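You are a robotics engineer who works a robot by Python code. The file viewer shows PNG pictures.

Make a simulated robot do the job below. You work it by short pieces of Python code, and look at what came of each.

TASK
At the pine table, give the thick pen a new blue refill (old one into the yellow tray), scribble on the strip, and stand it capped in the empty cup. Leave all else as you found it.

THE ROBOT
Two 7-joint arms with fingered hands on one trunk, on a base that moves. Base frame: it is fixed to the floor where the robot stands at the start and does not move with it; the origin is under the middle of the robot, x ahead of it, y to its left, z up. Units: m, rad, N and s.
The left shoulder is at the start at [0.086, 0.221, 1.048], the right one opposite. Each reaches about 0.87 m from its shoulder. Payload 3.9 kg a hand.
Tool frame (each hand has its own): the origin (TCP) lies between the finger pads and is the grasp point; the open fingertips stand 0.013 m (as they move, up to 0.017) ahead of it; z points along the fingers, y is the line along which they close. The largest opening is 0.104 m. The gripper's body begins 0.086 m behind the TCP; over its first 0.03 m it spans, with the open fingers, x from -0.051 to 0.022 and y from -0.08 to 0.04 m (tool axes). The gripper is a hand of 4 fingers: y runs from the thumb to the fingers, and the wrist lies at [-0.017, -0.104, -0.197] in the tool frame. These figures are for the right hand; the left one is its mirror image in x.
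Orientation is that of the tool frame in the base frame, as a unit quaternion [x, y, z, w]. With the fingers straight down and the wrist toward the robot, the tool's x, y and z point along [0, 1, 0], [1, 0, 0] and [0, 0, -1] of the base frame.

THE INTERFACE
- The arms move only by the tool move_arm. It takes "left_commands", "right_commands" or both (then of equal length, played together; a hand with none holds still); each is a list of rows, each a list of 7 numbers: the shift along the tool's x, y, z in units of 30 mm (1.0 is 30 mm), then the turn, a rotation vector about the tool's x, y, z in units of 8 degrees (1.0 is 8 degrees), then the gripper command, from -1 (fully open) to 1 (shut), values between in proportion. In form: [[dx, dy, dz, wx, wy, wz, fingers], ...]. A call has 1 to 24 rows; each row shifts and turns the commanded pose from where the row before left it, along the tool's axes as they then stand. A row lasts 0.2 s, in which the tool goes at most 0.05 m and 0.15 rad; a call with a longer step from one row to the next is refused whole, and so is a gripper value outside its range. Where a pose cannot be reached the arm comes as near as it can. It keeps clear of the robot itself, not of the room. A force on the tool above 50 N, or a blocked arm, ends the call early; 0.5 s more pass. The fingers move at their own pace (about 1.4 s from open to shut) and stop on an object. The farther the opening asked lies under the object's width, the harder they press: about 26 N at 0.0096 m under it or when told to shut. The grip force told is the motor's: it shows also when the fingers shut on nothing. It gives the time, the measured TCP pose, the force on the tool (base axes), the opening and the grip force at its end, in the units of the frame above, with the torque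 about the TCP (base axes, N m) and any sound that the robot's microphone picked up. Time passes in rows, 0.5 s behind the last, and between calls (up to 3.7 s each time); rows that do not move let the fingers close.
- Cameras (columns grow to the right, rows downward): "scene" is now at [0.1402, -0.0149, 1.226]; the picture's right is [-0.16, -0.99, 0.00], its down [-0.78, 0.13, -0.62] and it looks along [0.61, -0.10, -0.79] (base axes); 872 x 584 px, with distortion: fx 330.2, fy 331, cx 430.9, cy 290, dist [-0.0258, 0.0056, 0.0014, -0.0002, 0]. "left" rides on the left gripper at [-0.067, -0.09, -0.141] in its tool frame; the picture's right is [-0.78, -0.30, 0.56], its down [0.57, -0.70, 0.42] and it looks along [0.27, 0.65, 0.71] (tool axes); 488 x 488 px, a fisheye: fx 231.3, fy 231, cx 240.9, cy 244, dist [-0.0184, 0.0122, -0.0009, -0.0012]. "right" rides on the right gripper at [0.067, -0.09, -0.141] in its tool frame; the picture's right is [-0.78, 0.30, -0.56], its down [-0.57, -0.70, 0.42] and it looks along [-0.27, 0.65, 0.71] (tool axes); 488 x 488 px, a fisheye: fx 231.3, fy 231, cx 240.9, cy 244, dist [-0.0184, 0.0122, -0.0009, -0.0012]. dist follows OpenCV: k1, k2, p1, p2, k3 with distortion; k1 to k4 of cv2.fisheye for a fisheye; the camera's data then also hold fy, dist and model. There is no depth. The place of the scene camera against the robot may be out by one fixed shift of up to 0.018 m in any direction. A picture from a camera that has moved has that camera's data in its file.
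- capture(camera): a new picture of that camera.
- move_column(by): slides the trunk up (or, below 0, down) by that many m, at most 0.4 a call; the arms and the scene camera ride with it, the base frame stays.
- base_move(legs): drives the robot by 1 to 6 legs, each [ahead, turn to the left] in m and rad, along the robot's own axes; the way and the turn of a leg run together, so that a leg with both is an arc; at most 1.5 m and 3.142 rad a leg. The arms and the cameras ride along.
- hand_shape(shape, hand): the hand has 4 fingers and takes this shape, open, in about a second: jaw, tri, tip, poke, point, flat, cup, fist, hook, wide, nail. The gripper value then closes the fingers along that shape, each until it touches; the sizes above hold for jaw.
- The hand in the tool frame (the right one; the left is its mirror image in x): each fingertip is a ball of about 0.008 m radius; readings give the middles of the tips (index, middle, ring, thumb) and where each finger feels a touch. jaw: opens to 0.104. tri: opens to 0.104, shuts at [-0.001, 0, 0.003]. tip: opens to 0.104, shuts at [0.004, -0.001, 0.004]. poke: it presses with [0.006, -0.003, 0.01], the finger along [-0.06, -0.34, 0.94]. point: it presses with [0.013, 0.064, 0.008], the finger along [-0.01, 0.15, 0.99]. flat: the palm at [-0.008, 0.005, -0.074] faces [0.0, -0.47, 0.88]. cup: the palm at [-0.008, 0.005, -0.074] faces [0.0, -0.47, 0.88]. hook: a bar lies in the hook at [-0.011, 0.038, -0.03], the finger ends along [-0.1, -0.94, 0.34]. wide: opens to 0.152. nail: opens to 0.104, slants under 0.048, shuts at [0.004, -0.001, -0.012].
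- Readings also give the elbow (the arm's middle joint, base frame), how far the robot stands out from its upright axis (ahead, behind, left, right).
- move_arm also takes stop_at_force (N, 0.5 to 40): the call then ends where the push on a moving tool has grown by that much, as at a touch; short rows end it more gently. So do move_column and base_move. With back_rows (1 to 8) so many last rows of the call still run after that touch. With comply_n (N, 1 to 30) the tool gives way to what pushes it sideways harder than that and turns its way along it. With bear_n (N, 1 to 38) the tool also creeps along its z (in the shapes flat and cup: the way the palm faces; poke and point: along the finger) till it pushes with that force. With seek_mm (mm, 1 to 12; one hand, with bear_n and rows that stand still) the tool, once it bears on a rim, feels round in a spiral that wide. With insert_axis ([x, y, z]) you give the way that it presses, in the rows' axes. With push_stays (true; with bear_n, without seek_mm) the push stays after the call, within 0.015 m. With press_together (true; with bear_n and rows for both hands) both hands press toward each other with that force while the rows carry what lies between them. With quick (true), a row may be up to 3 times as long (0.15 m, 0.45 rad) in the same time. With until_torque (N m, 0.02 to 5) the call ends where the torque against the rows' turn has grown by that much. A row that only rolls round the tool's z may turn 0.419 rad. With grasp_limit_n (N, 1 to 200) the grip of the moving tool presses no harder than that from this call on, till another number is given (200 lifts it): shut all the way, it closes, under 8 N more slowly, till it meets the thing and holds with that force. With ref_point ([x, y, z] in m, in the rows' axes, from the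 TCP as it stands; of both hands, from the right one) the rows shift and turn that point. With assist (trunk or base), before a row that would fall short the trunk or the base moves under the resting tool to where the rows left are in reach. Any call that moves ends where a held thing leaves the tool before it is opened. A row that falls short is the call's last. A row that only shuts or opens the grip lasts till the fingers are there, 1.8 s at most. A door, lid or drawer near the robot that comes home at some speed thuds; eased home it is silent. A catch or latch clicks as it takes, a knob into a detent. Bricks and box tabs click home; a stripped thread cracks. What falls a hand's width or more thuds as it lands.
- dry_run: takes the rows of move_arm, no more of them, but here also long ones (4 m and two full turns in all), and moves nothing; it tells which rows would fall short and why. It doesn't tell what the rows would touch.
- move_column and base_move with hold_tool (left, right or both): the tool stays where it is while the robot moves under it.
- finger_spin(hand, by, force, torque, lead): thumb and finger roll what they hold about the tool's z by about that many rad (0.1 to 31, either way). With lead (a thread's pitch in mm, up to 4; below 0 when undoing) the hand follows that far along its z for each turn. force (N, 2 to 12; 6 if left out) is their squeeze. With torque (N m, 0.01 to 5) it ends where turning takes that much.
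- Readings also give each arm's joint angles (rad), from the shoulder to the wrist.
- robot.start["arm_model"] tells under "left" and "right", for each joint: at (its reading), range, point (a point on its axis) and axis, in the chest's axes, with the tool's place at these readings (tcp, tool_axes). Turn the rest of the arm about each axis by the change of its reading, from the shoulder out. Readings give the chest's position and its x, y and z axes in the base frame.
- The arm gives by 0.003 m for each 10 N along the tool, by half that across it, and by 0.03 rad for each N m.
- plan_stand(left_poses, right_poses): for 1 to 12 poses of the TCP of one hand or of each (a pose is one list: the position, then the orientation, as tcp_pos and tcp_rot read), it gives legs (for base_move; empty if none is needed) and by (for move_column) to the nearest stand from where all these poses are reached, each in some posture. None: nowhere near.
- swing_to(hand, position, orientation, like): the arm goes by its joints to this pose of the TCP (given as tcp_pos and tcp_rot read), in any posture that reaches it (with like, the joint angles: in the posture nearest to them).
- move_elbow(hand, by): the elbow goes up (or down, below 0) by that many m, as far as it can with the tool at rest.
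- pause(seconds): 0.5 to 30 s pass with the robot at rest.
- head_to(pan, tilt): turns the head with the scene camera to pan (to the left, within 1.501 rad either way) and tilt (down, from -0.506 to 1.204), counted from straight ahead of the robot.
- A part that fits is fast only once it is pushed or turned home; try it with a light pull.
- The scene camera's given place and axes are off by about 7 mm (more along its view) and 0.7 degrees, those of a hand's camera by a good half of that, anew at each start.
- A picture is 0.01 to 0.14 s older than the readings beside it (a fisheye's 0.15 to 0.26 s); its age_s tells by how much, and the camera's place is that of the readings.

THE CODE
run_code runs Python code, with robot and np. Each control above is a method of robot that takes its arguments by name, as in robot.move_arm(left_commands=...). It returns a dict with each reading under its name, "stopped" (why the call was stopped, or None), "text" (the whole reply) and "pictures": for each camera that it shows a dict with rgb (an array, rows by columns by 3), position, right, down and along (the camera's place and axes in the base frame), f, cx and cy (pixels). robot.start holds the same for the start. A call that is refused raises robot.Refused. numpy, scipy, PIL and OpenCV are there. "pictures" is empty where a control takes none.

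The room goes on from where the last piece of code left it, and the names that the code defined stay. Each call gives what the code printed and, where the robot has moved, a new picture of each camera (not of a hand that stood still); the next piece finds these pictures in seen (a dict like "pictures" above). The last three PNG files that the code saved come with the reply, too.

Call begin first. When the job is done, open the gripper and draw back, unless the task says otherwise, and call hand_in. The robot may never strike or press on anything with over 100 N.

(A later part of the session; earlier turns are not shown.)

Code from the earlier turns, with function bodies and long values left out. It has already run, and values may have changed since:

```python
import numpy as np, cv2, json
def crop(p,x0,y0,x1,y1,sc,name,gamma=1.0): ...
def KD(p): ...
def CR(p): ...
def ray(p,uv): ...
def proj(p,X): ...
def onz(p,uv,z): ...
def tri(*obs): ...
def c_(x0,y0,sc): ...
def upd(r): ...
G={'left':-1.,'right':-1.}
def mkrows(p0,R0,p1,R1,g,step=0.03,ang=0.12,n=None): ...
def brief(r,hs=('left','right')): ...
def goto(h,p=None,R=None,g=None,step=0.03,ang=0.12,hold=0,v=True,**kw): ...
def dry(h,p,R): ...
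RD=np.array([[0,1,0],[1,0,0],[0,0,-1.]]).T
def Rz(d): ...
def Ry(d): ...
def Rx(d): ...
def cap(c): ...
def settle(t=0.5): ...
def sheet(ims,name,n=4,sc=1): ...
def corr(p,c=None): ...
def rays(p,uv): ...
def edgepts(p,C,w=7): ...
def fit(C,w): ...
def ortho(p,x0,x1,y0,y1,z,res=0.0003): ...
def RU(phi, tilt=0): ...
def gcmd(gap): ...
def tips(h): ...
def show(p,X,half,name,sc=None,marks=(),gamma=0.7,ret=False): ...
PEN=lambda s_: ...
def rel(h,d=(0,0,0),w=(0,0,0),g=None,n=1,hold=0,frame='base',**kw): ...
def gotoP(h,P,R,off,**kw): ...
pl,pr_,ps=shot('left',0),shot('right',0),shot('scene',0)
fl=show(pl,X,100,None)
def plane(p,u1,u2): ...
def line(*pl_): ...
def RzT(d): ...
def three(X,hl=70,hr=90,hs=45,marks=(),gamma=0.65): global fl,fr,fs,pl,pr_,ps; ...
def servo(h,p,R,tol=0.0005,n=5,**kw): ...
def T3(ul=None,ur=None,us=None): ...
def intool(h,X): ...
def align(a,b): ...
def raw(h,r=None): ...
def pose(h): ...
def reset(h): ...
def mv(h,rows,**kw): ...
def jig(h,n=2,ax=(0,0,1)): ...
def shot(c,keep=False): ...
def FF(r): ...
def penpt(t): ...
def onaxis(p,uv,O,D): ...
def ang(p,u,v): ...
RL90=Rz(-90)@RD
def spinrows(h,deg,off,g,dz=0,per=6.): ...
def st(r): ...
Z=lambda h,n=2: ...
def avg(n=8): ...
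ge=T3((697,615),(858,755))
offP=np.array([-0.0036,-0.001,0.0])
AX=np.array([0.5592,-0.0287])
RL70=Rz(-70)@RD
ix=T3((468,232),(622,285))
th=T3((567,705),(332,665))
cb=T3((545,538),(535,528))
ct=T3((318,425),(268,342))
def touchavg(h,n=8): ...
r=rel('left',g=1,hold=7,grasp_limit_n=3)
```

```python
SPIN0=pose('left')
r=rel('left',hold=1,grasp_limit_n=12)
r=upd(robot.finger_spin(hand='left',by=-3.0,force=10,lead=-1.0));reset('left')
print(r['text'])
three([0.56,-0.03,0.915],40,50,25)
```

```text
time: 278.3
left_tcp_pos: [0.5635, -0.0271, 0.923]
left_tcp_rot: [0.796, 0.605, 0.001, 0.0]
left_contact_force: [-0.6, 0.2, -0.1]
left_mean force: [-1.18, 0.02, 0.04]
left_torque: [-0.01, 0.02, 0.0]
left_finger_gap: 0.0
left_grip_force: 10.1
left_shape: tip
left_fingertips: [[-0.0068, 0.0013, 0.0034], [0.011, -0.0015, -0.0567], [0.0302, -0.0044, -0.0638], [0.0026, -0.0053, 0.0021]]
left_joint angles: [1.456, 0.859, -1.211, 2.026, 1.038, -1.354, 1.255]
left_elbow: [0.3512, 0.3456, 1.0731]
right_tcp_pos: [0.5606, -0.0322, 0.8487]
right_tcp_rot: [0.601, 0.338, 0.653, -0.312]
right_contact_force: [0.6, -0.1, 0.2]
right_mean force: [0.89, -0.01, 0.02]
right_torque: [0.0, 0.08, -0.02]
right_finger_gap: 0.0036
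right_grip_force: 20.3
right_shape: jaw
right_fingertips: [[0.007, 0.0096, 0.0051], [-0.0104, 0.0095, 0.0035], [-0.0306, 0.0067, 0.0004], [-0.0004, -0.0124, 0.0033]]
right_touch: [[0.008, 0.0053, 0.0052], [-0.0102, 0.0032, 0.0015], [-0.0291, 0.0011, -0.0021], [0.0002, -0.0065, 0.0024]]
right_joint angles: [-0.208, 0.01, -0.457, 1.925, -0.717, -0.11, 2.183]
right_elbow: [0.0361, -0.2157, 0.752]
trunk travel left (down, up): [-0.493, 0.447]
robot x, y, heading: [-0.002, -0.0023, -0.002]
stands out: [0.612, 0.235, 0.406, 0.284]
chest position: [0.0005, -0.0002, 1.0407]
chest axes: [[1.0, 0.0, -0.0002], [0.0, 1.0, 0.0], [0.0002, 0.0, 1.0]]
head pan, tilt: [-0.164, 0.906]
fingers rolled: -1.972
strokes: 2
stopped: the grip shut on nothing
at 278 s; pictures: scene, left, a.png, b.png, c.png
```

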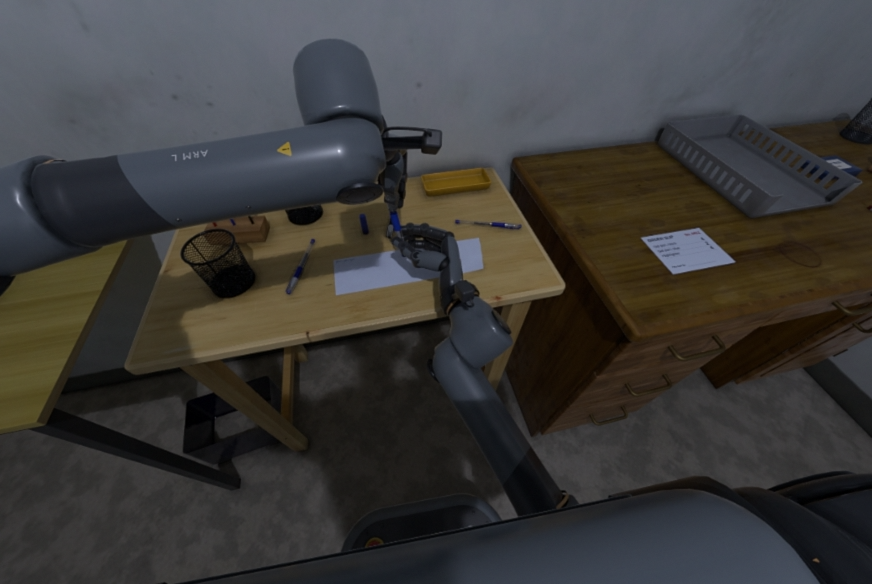

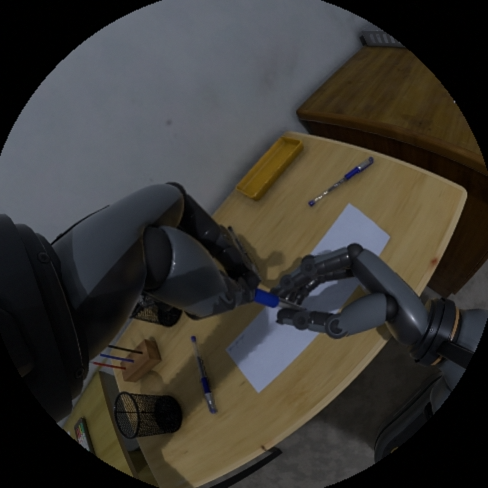

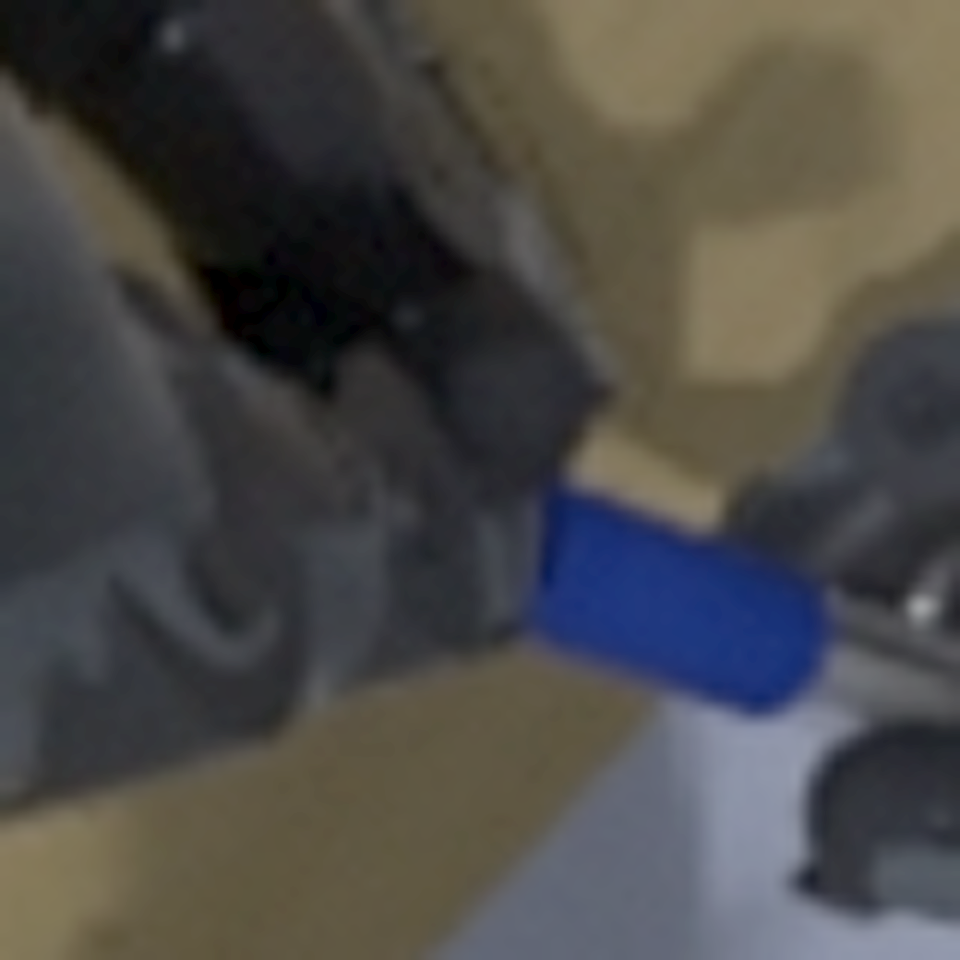

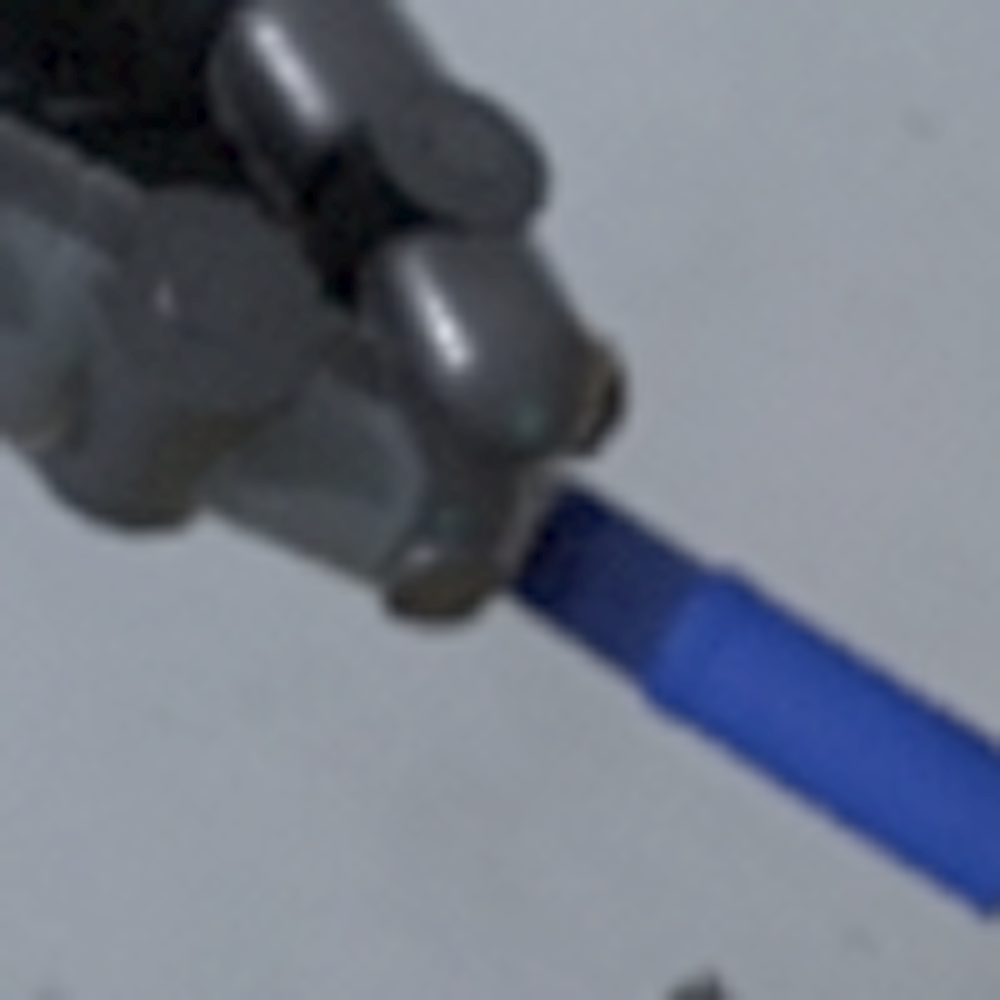

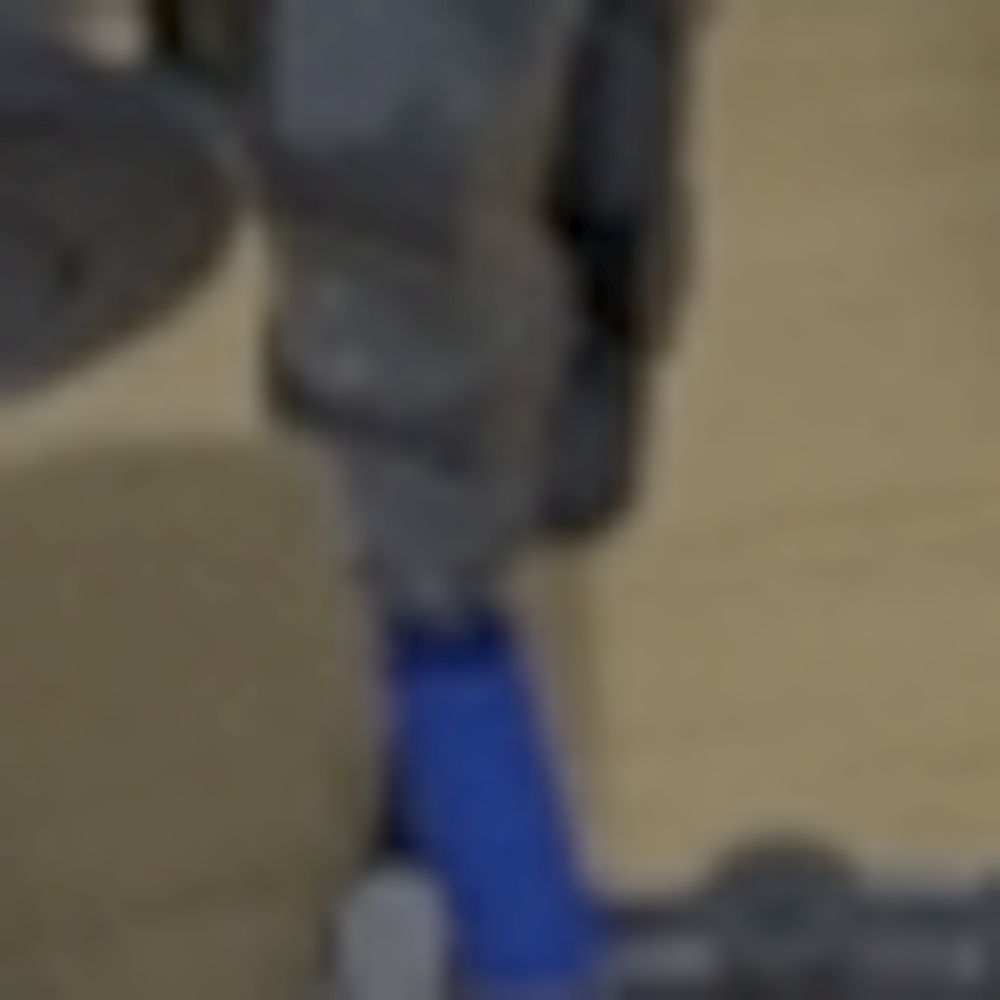

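```python
G['left']=1
rows=[[0,0,0,0,0,0,gcmd(g)] for g in (0.006,0.014,0.024,0.034,0.036,0.036)]
r=mv('left',rows,grasp_limit_n=200);st(r)
r=goto('left',SPIN0[0],SPIN0[1],step=0.005,ang=0.1,hold=2);r=rel('left',g=gcmd(0.022),hold=2);jig('left',1);print(r['left_joint angles'],r['left_elbow'])
three([0.56,-0.03,0.915],40,50,25)
```

```text
FL [-0.22, -0.1, 0.1] TL [0.01, 0.0, 0.02] TR [-0.01, 0.01, 0.02] gaps 0.0352 0.0036 gf 0.2 19.8 [] 
    LT None 
    RT [[0.0077, 0.0048, 0.004], [-0.0101, 0.003, 0.0029], [-0.0295, 0.0012, -0.0014], [-0.0007, -0.006, 0.0027]]
left p [ 0.5631 -0.0288  0.9225] q [0.985, 0.174, 0.003, 0.001] F [-0.1, -0.2, 0.4] T [-0.02, 0.0, 0.05] gap 0.0352 gf 0.2
  > left_mean force: [0.09, 0.04, -0.23]
  > right_mean force: [0.08, 0.06, -0.16]
  > right_touch: [[0.0081, 0.0035, 0.0036], [-0.0111, 0.0028, 0.003], [-0.0302, 0.0014, -0.0017], [-0.0008, -0.0074, 0.0023]]
  > left joints allow a turn about the tool's z of: [1.745, -3.316]
   err mm [-0.1982 -0.8261  0.6744] deg 0.35
[1.367, 0.89, -1.042, 1.845, 1.611, -1.082, 0.007] [0.3413, 0.3606, 1.0618]
at 286 s; pictures: scene, left, a.png, b.png, c.png
```

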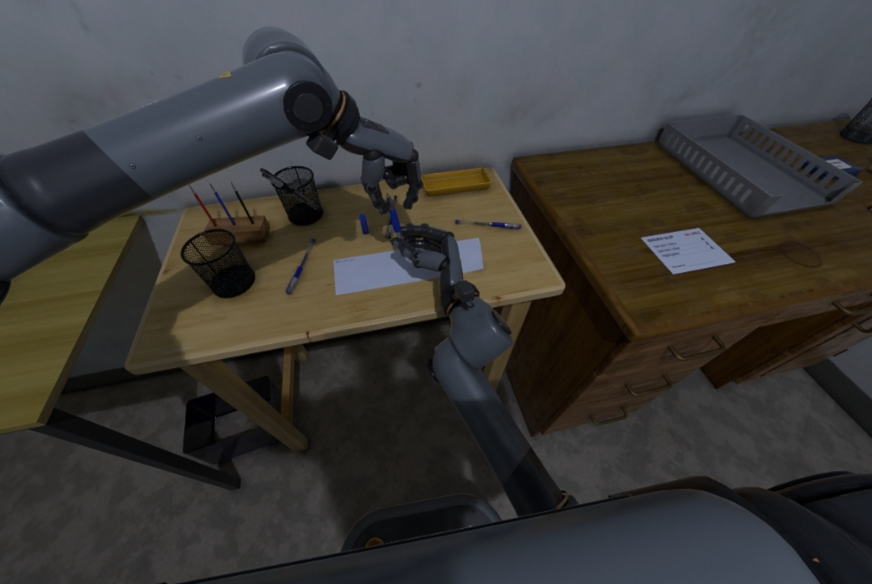

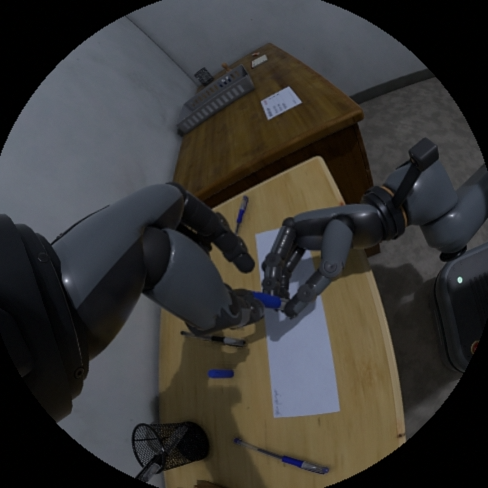

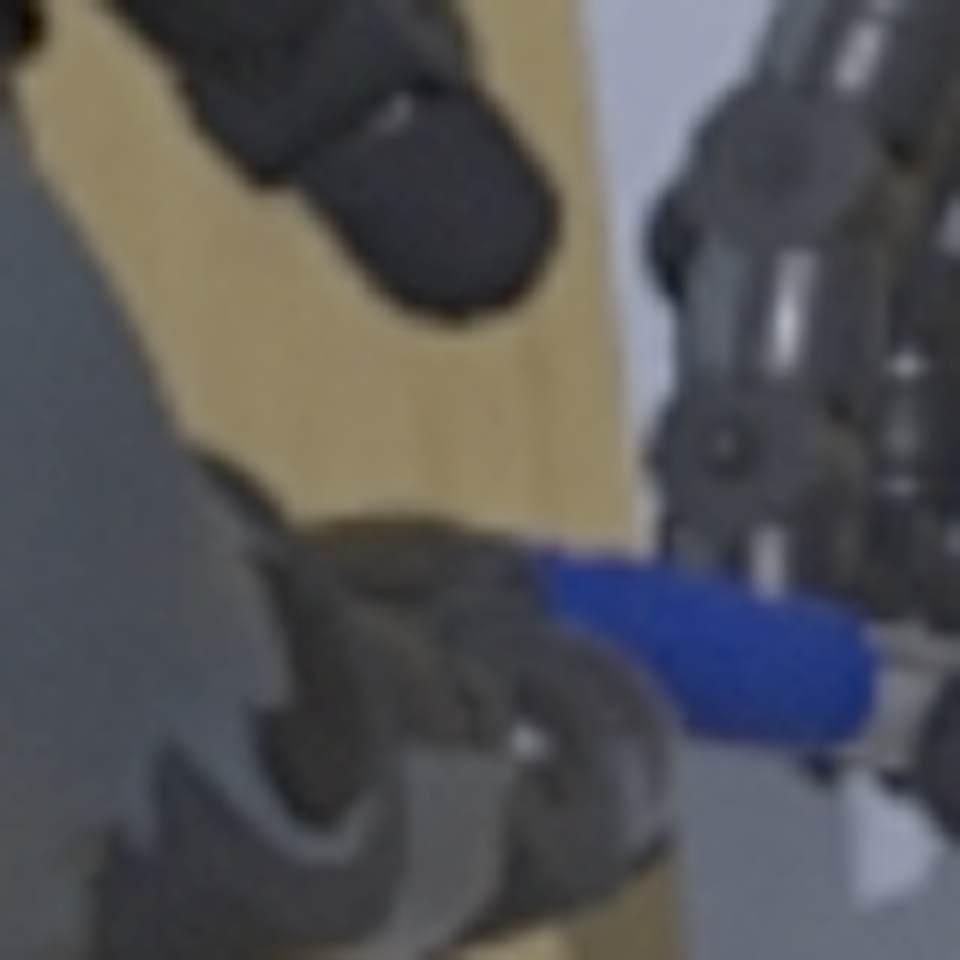

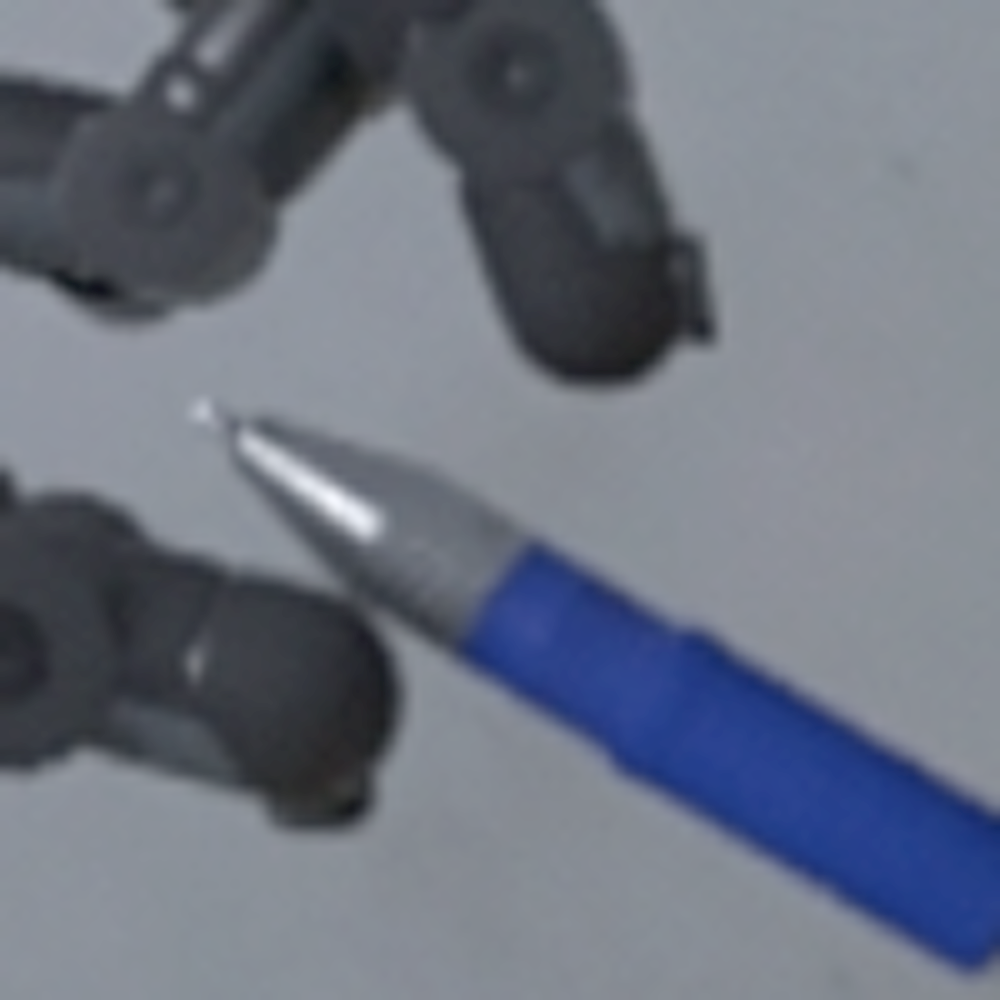

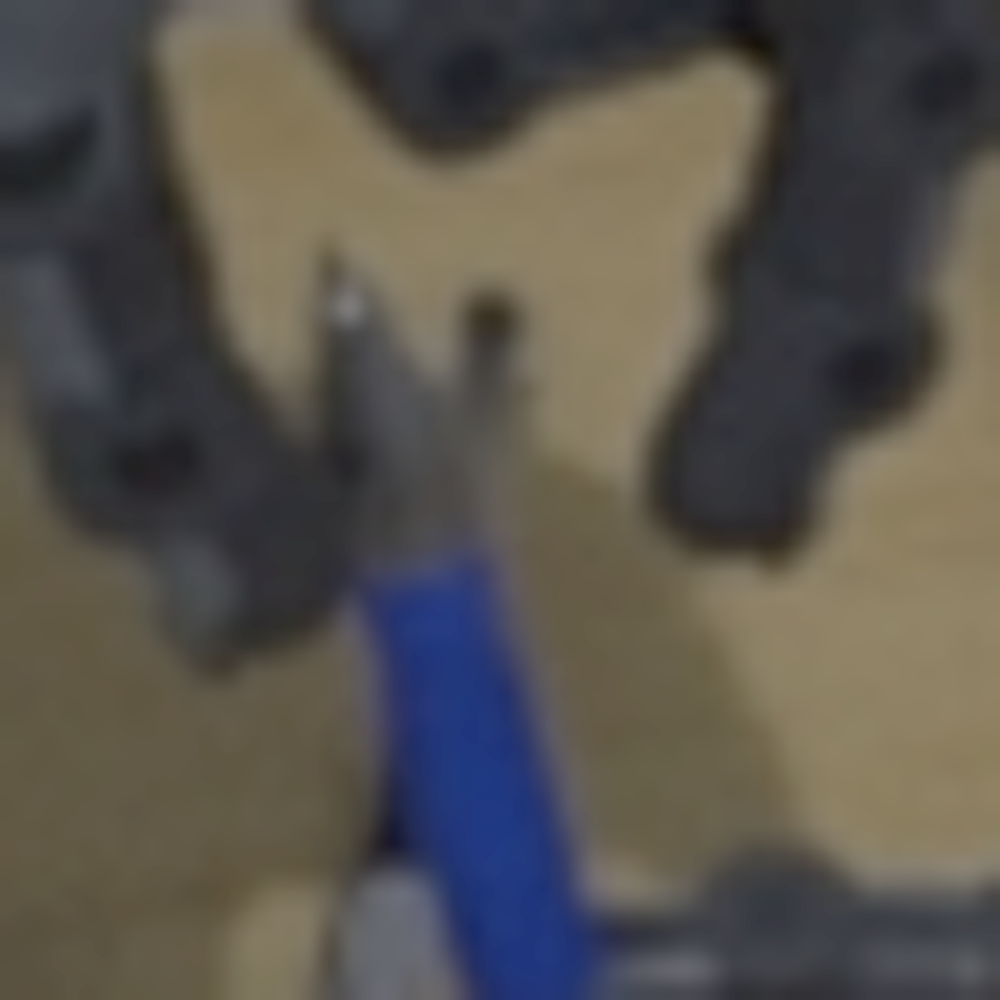

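```python
r=rel('left',g=gcmd(0.036),hold=2);r=rel('left',(0,0,0.04),n=6)
r=goto('left',[0.568,-0.025,0.975],RL90,step=0.02,hold=2,v=False)
r=upd(robot.hand_shape(shape='tri',hand='left'));G['left']=-1
r=rel('left',g=gcmd(0.03),hold=3);r=settle()
three([0.56,-0.027,0.90],40,60,30)
```

```text
at 298 s; pictures: scene, left, a.png, b.png, c.png
```

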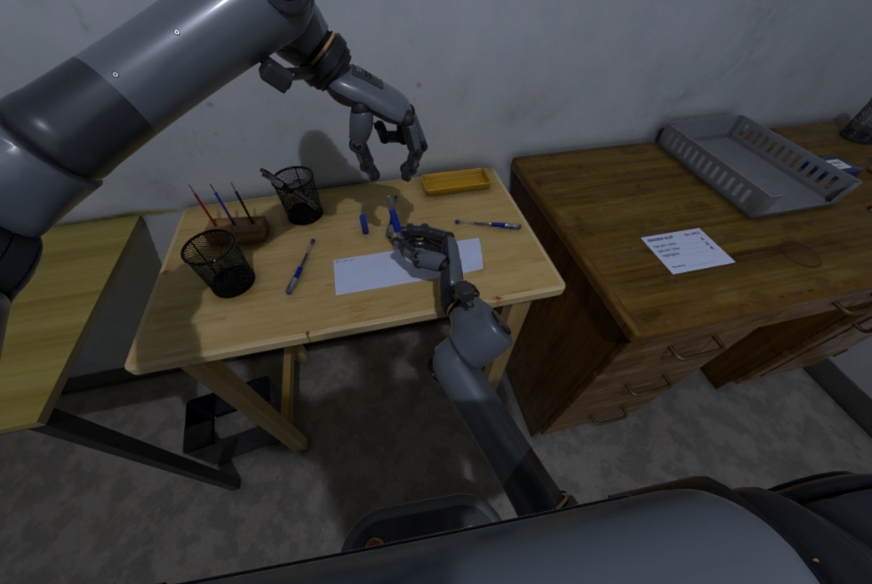

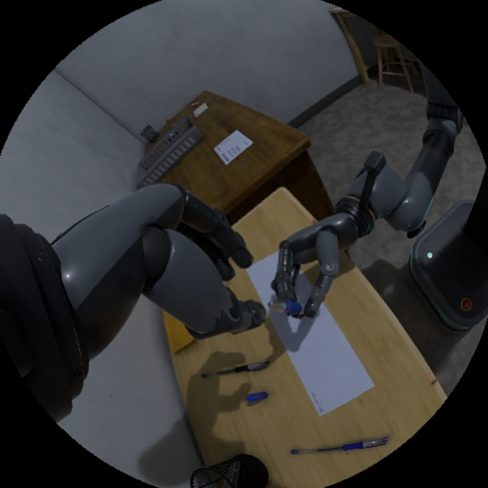

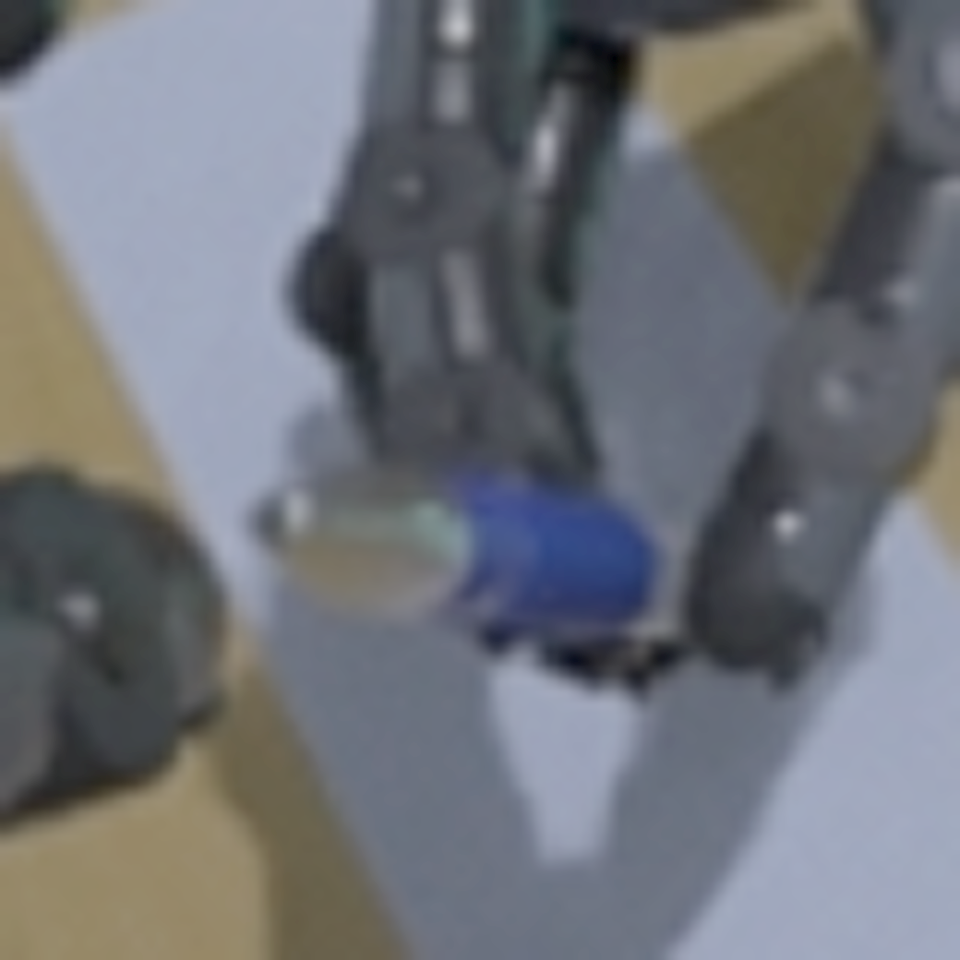

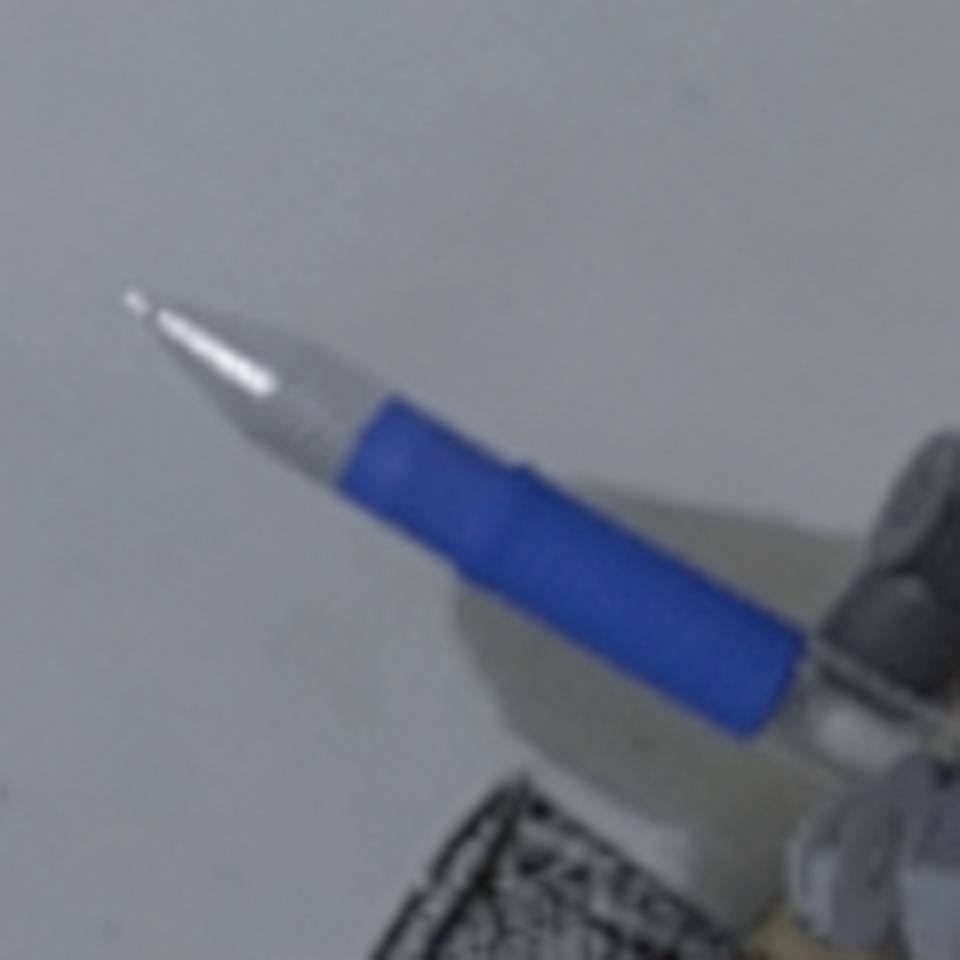

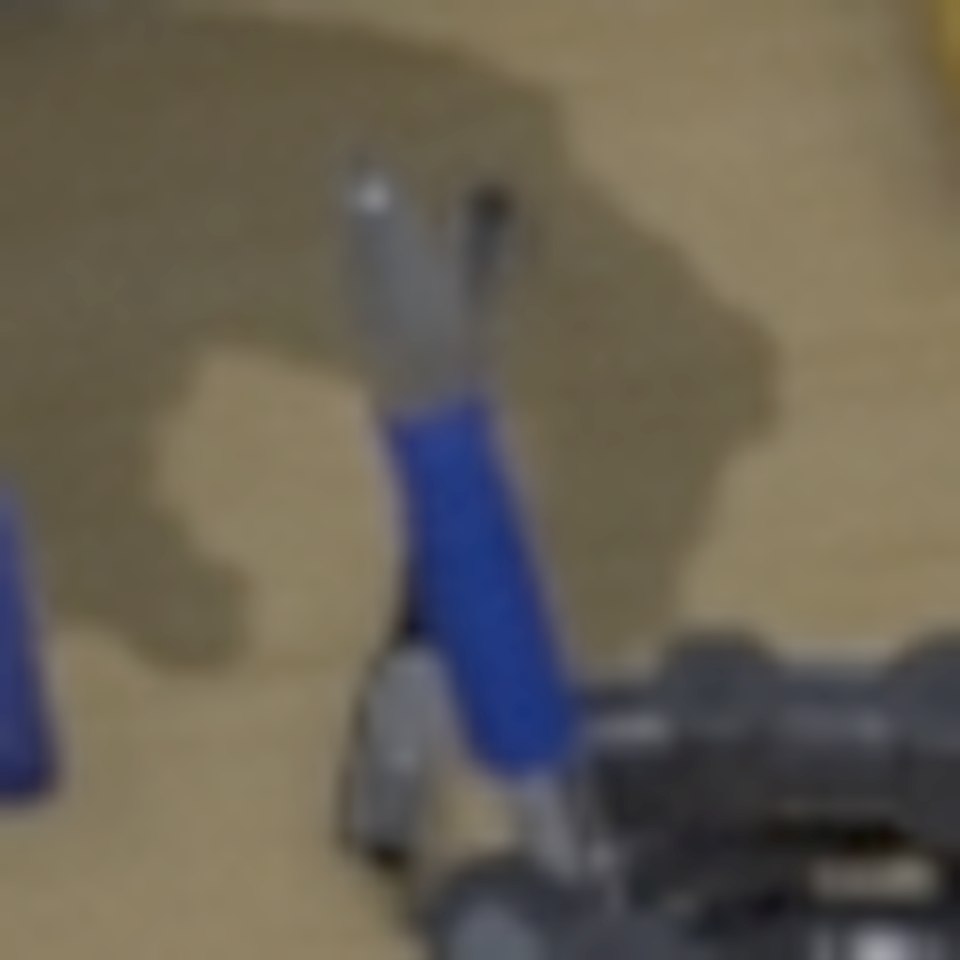

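```python
ct=T3((283,525),(160,313));cb=T3((412,545),(366,442));ge=T3((598,570),(775,688));print(ct,cb,ge,T3((283,525),(160,313),(372,190)))
D=ct[0]-ge[0];D/=np.linalg.norm(D);p,R=pose('right');penD=R.T@D;cbT=intool('right',cb[0]);print(D,penD,cbT,intool('right',ge[0]))
RR=align(D,[0,0,1])@R
r=gotoP('right',[0.56,-0.03,0.912],RR,cbT,step=0.003,ang=0.03,hold=2);jig('right',1)
three([0.56,-0.03,0.90],40,60,30)
```

```text
(array([ 0.5658, -0.0177,  0.9353]), array([0.3, 0.3])) (array([ 0.5646, -0.0212,  0.9113]), array([0.1, 0.1])) (array([ 0.5619, -0.0277,  0.8662]), array([0.3, 0.3])) (array([ 0.5653, -0.0181,  0.9345]), array([0.8, 0.8, 1.1]))
[0.0559 0.1432 0.9881] [0.9797 0.0338 0.1974] [0.0619 0.0015 0.0145] [ 0.0172 -0.0002  0.0055]
right p [ 0.5586 -0.0325  0.8493] q [0.557, 0.303, 0.693, -0.344] F [0.1, 0.0, -0.1] T [-0.02, 0.02, 0.01] gap 0.0034 gf 19.8
  > left_mean force: [0.31, -0.05, -0.17]
  > right_mean force: [-0.01, -0.11, -0.49]
  > right_touch: [[0.0086, 0.0039, 0.0037], [-0.0114, 0.0029, 0.0018], [-0.0296, 0.0019, -0.0013], [0.0003, -0.0075, 0.0025]]
  > right joints allow a turn about the tool's z of: [2.094, 0.0]
   err mm [-0.381  -0.2509  0.4379] deg 0.14
at 301 s; pictures: scene, right, a.png, b.png, c.png
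```

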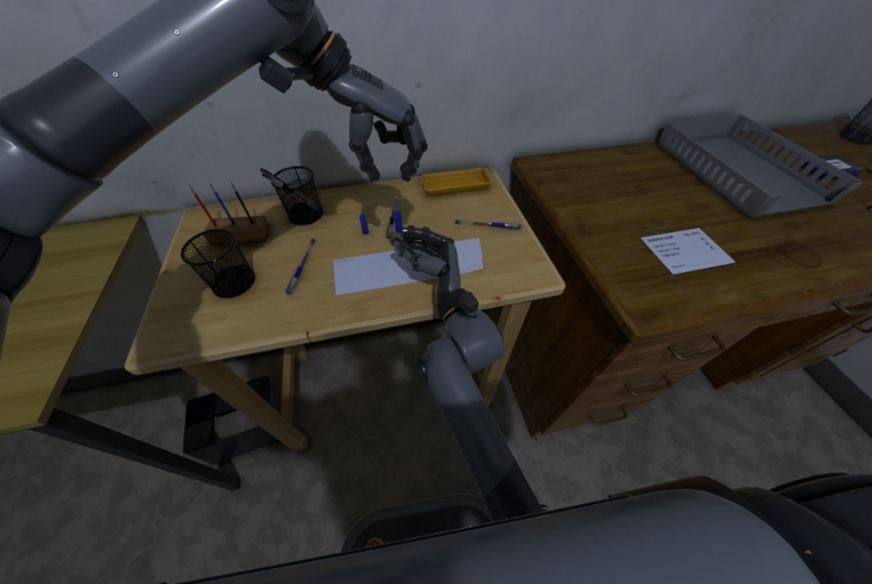

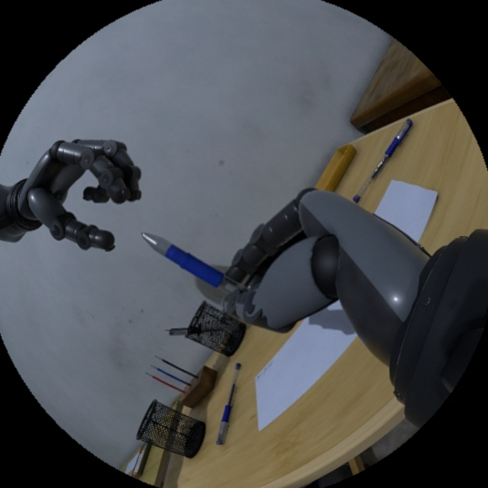

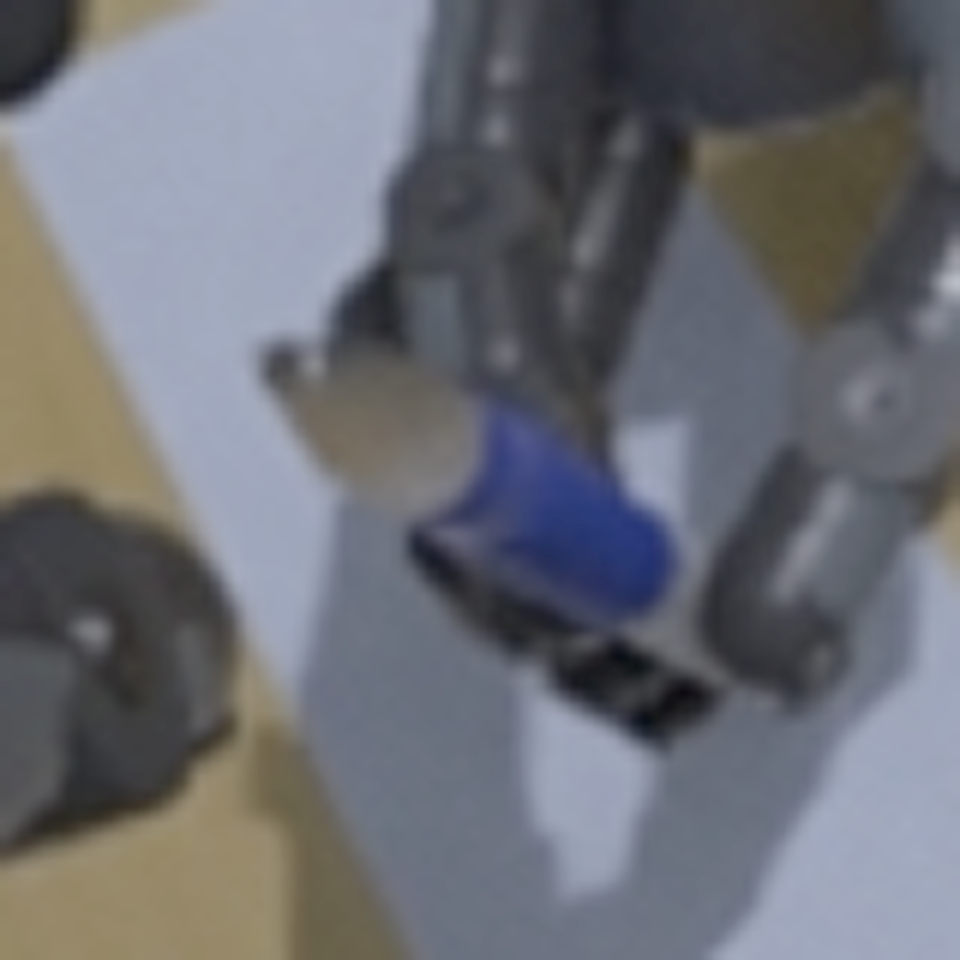

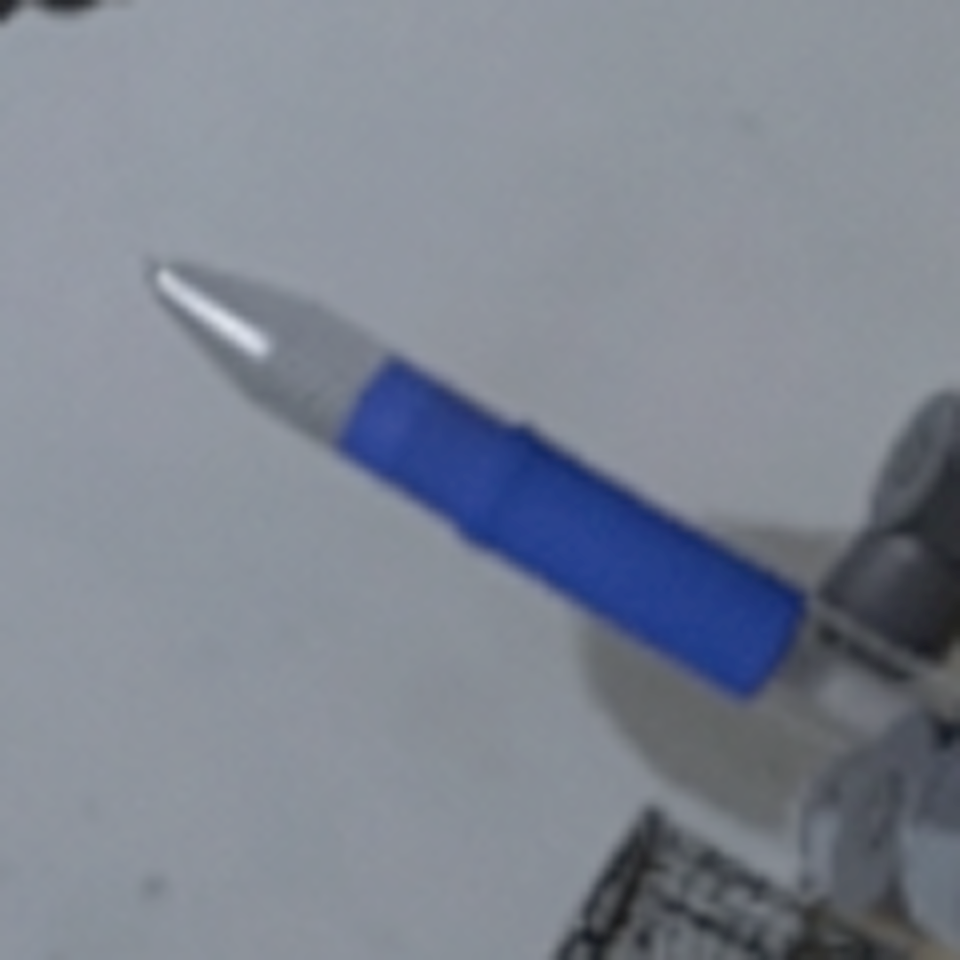

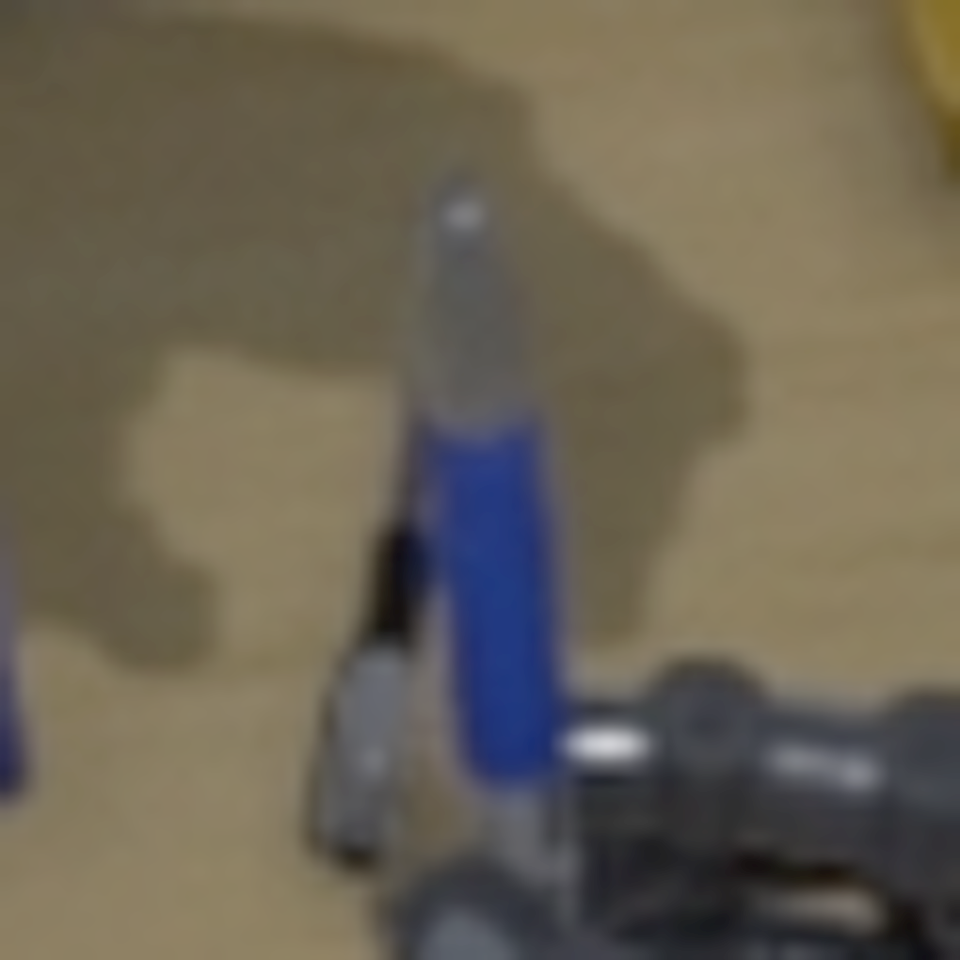

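```python
ct=T3((293,372),(160,272));cb=T3((428,462),(366,402));print(ct,cb)
offC=np.array([0.0028,0.0015,0.0]);AX=cb[0][:2]
r=gotoP('left',[*AX,0.96],RL70,offC,step=0.01,hold=1,g=gcmd(0.024),v=False)
r=gotoP('left',[*AX,0.9225],RL70,offC,step=0.006,hold=2,stop_at_force=3,v=False)
r=rel('left',g=gcmd(0.012),hold=1)
r=rel('left',g=1,hold=7,grasp_limit_n=4);T,P=touchavg('left',4)
for i in range(7):
    r=rel('left',(0,0,-0.0012),hold=5);print(i,r['left_mean force'],r['right_mean force'],r['left_grip_force'],r['left_touch'])
three([0.56,-0.03,0.90],40,60,30)
```

```text
(array([ 0.56  , -0.0301,  0.9375]), array([1.2, 1.2])) (array([ 0.5605, -0.0297,  0.913 ]), array([1.3, 1.3]))
touch [4 4 0 4] [[-2.9, 5.0, 4.0], [6.1, 5.4, 4.2], [0.0, 0.0, 0.0], [2.3, -3.9, 3.0]] 
tips [[-8.2, 9.3, 3.5], [10.9, 9.2, 3.7], [30.2, -5.4, -61.0], [0.0, -10.7, 1.1]] F [-0.17 -0.15 -0.09] gap 0.0043 3.8
0 [-0.02, 0.04, 0.88] [0.1, 0.22, -1.39] 4.2 [[-0.0032, 0.0045, 0.0036], [0.0059, 0.0051, 0.0029], None, [0.0021, -0.0042, 0.0032]]
1 [0.29, 0.18, 1.58] [-0.11, 0.18, -2.12] 4.4 [[-0.0033, 0.0049, 0.0037], [0.0063, 0.0054, 0.003], None, [0.0013, -0.0041, 0.0021]]
2 [-0.09, -0.01, 3.04] [-0.12, -0.26, -2.81] 4.0 [[-0.0031, 0.0048, 0.0041], [0.0058, 0.0045, 0.0033], None, [0.0022, -0.0043, 0.0033]]
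3 [-0.2, 0.06, 3.55] [0.02, -0.02, -3.63] 4.1 [[-0.0032, 0.0055, 0.0038], [0.0063, 0.005, 0.0041], None, [0.002, -0.0038, 0.0034]]
4 [-0.46, 0.35, 4.83] [0.32, -0.24, -4.81] 4.1 [[-0.0027, 0.0054, 0.0045], [0.0055, 0.0051, 0.0036], None, [0.002, -0.0043, 0.003]]
5 [-0.27, 0.28, 5.0] [0.21, -0.23, -5.08] 4.2 [[-0.004, 0.0051, 0.0039], [0.0061, 0.0057, 0.0037], None, [0.0024, -0.0043, 0.0035]]
6 [-0.65, 0.49, 5.05] [0.77, -0.77, -5.53] 4.0 [[-0.003, 0.005, 0.004], [0.006, 0.0055, 0.0042], None, [0.0016, -0.0033, 0.0033]]
at 319 s; pictures: scene, left, a.png, b.png, c.png
```

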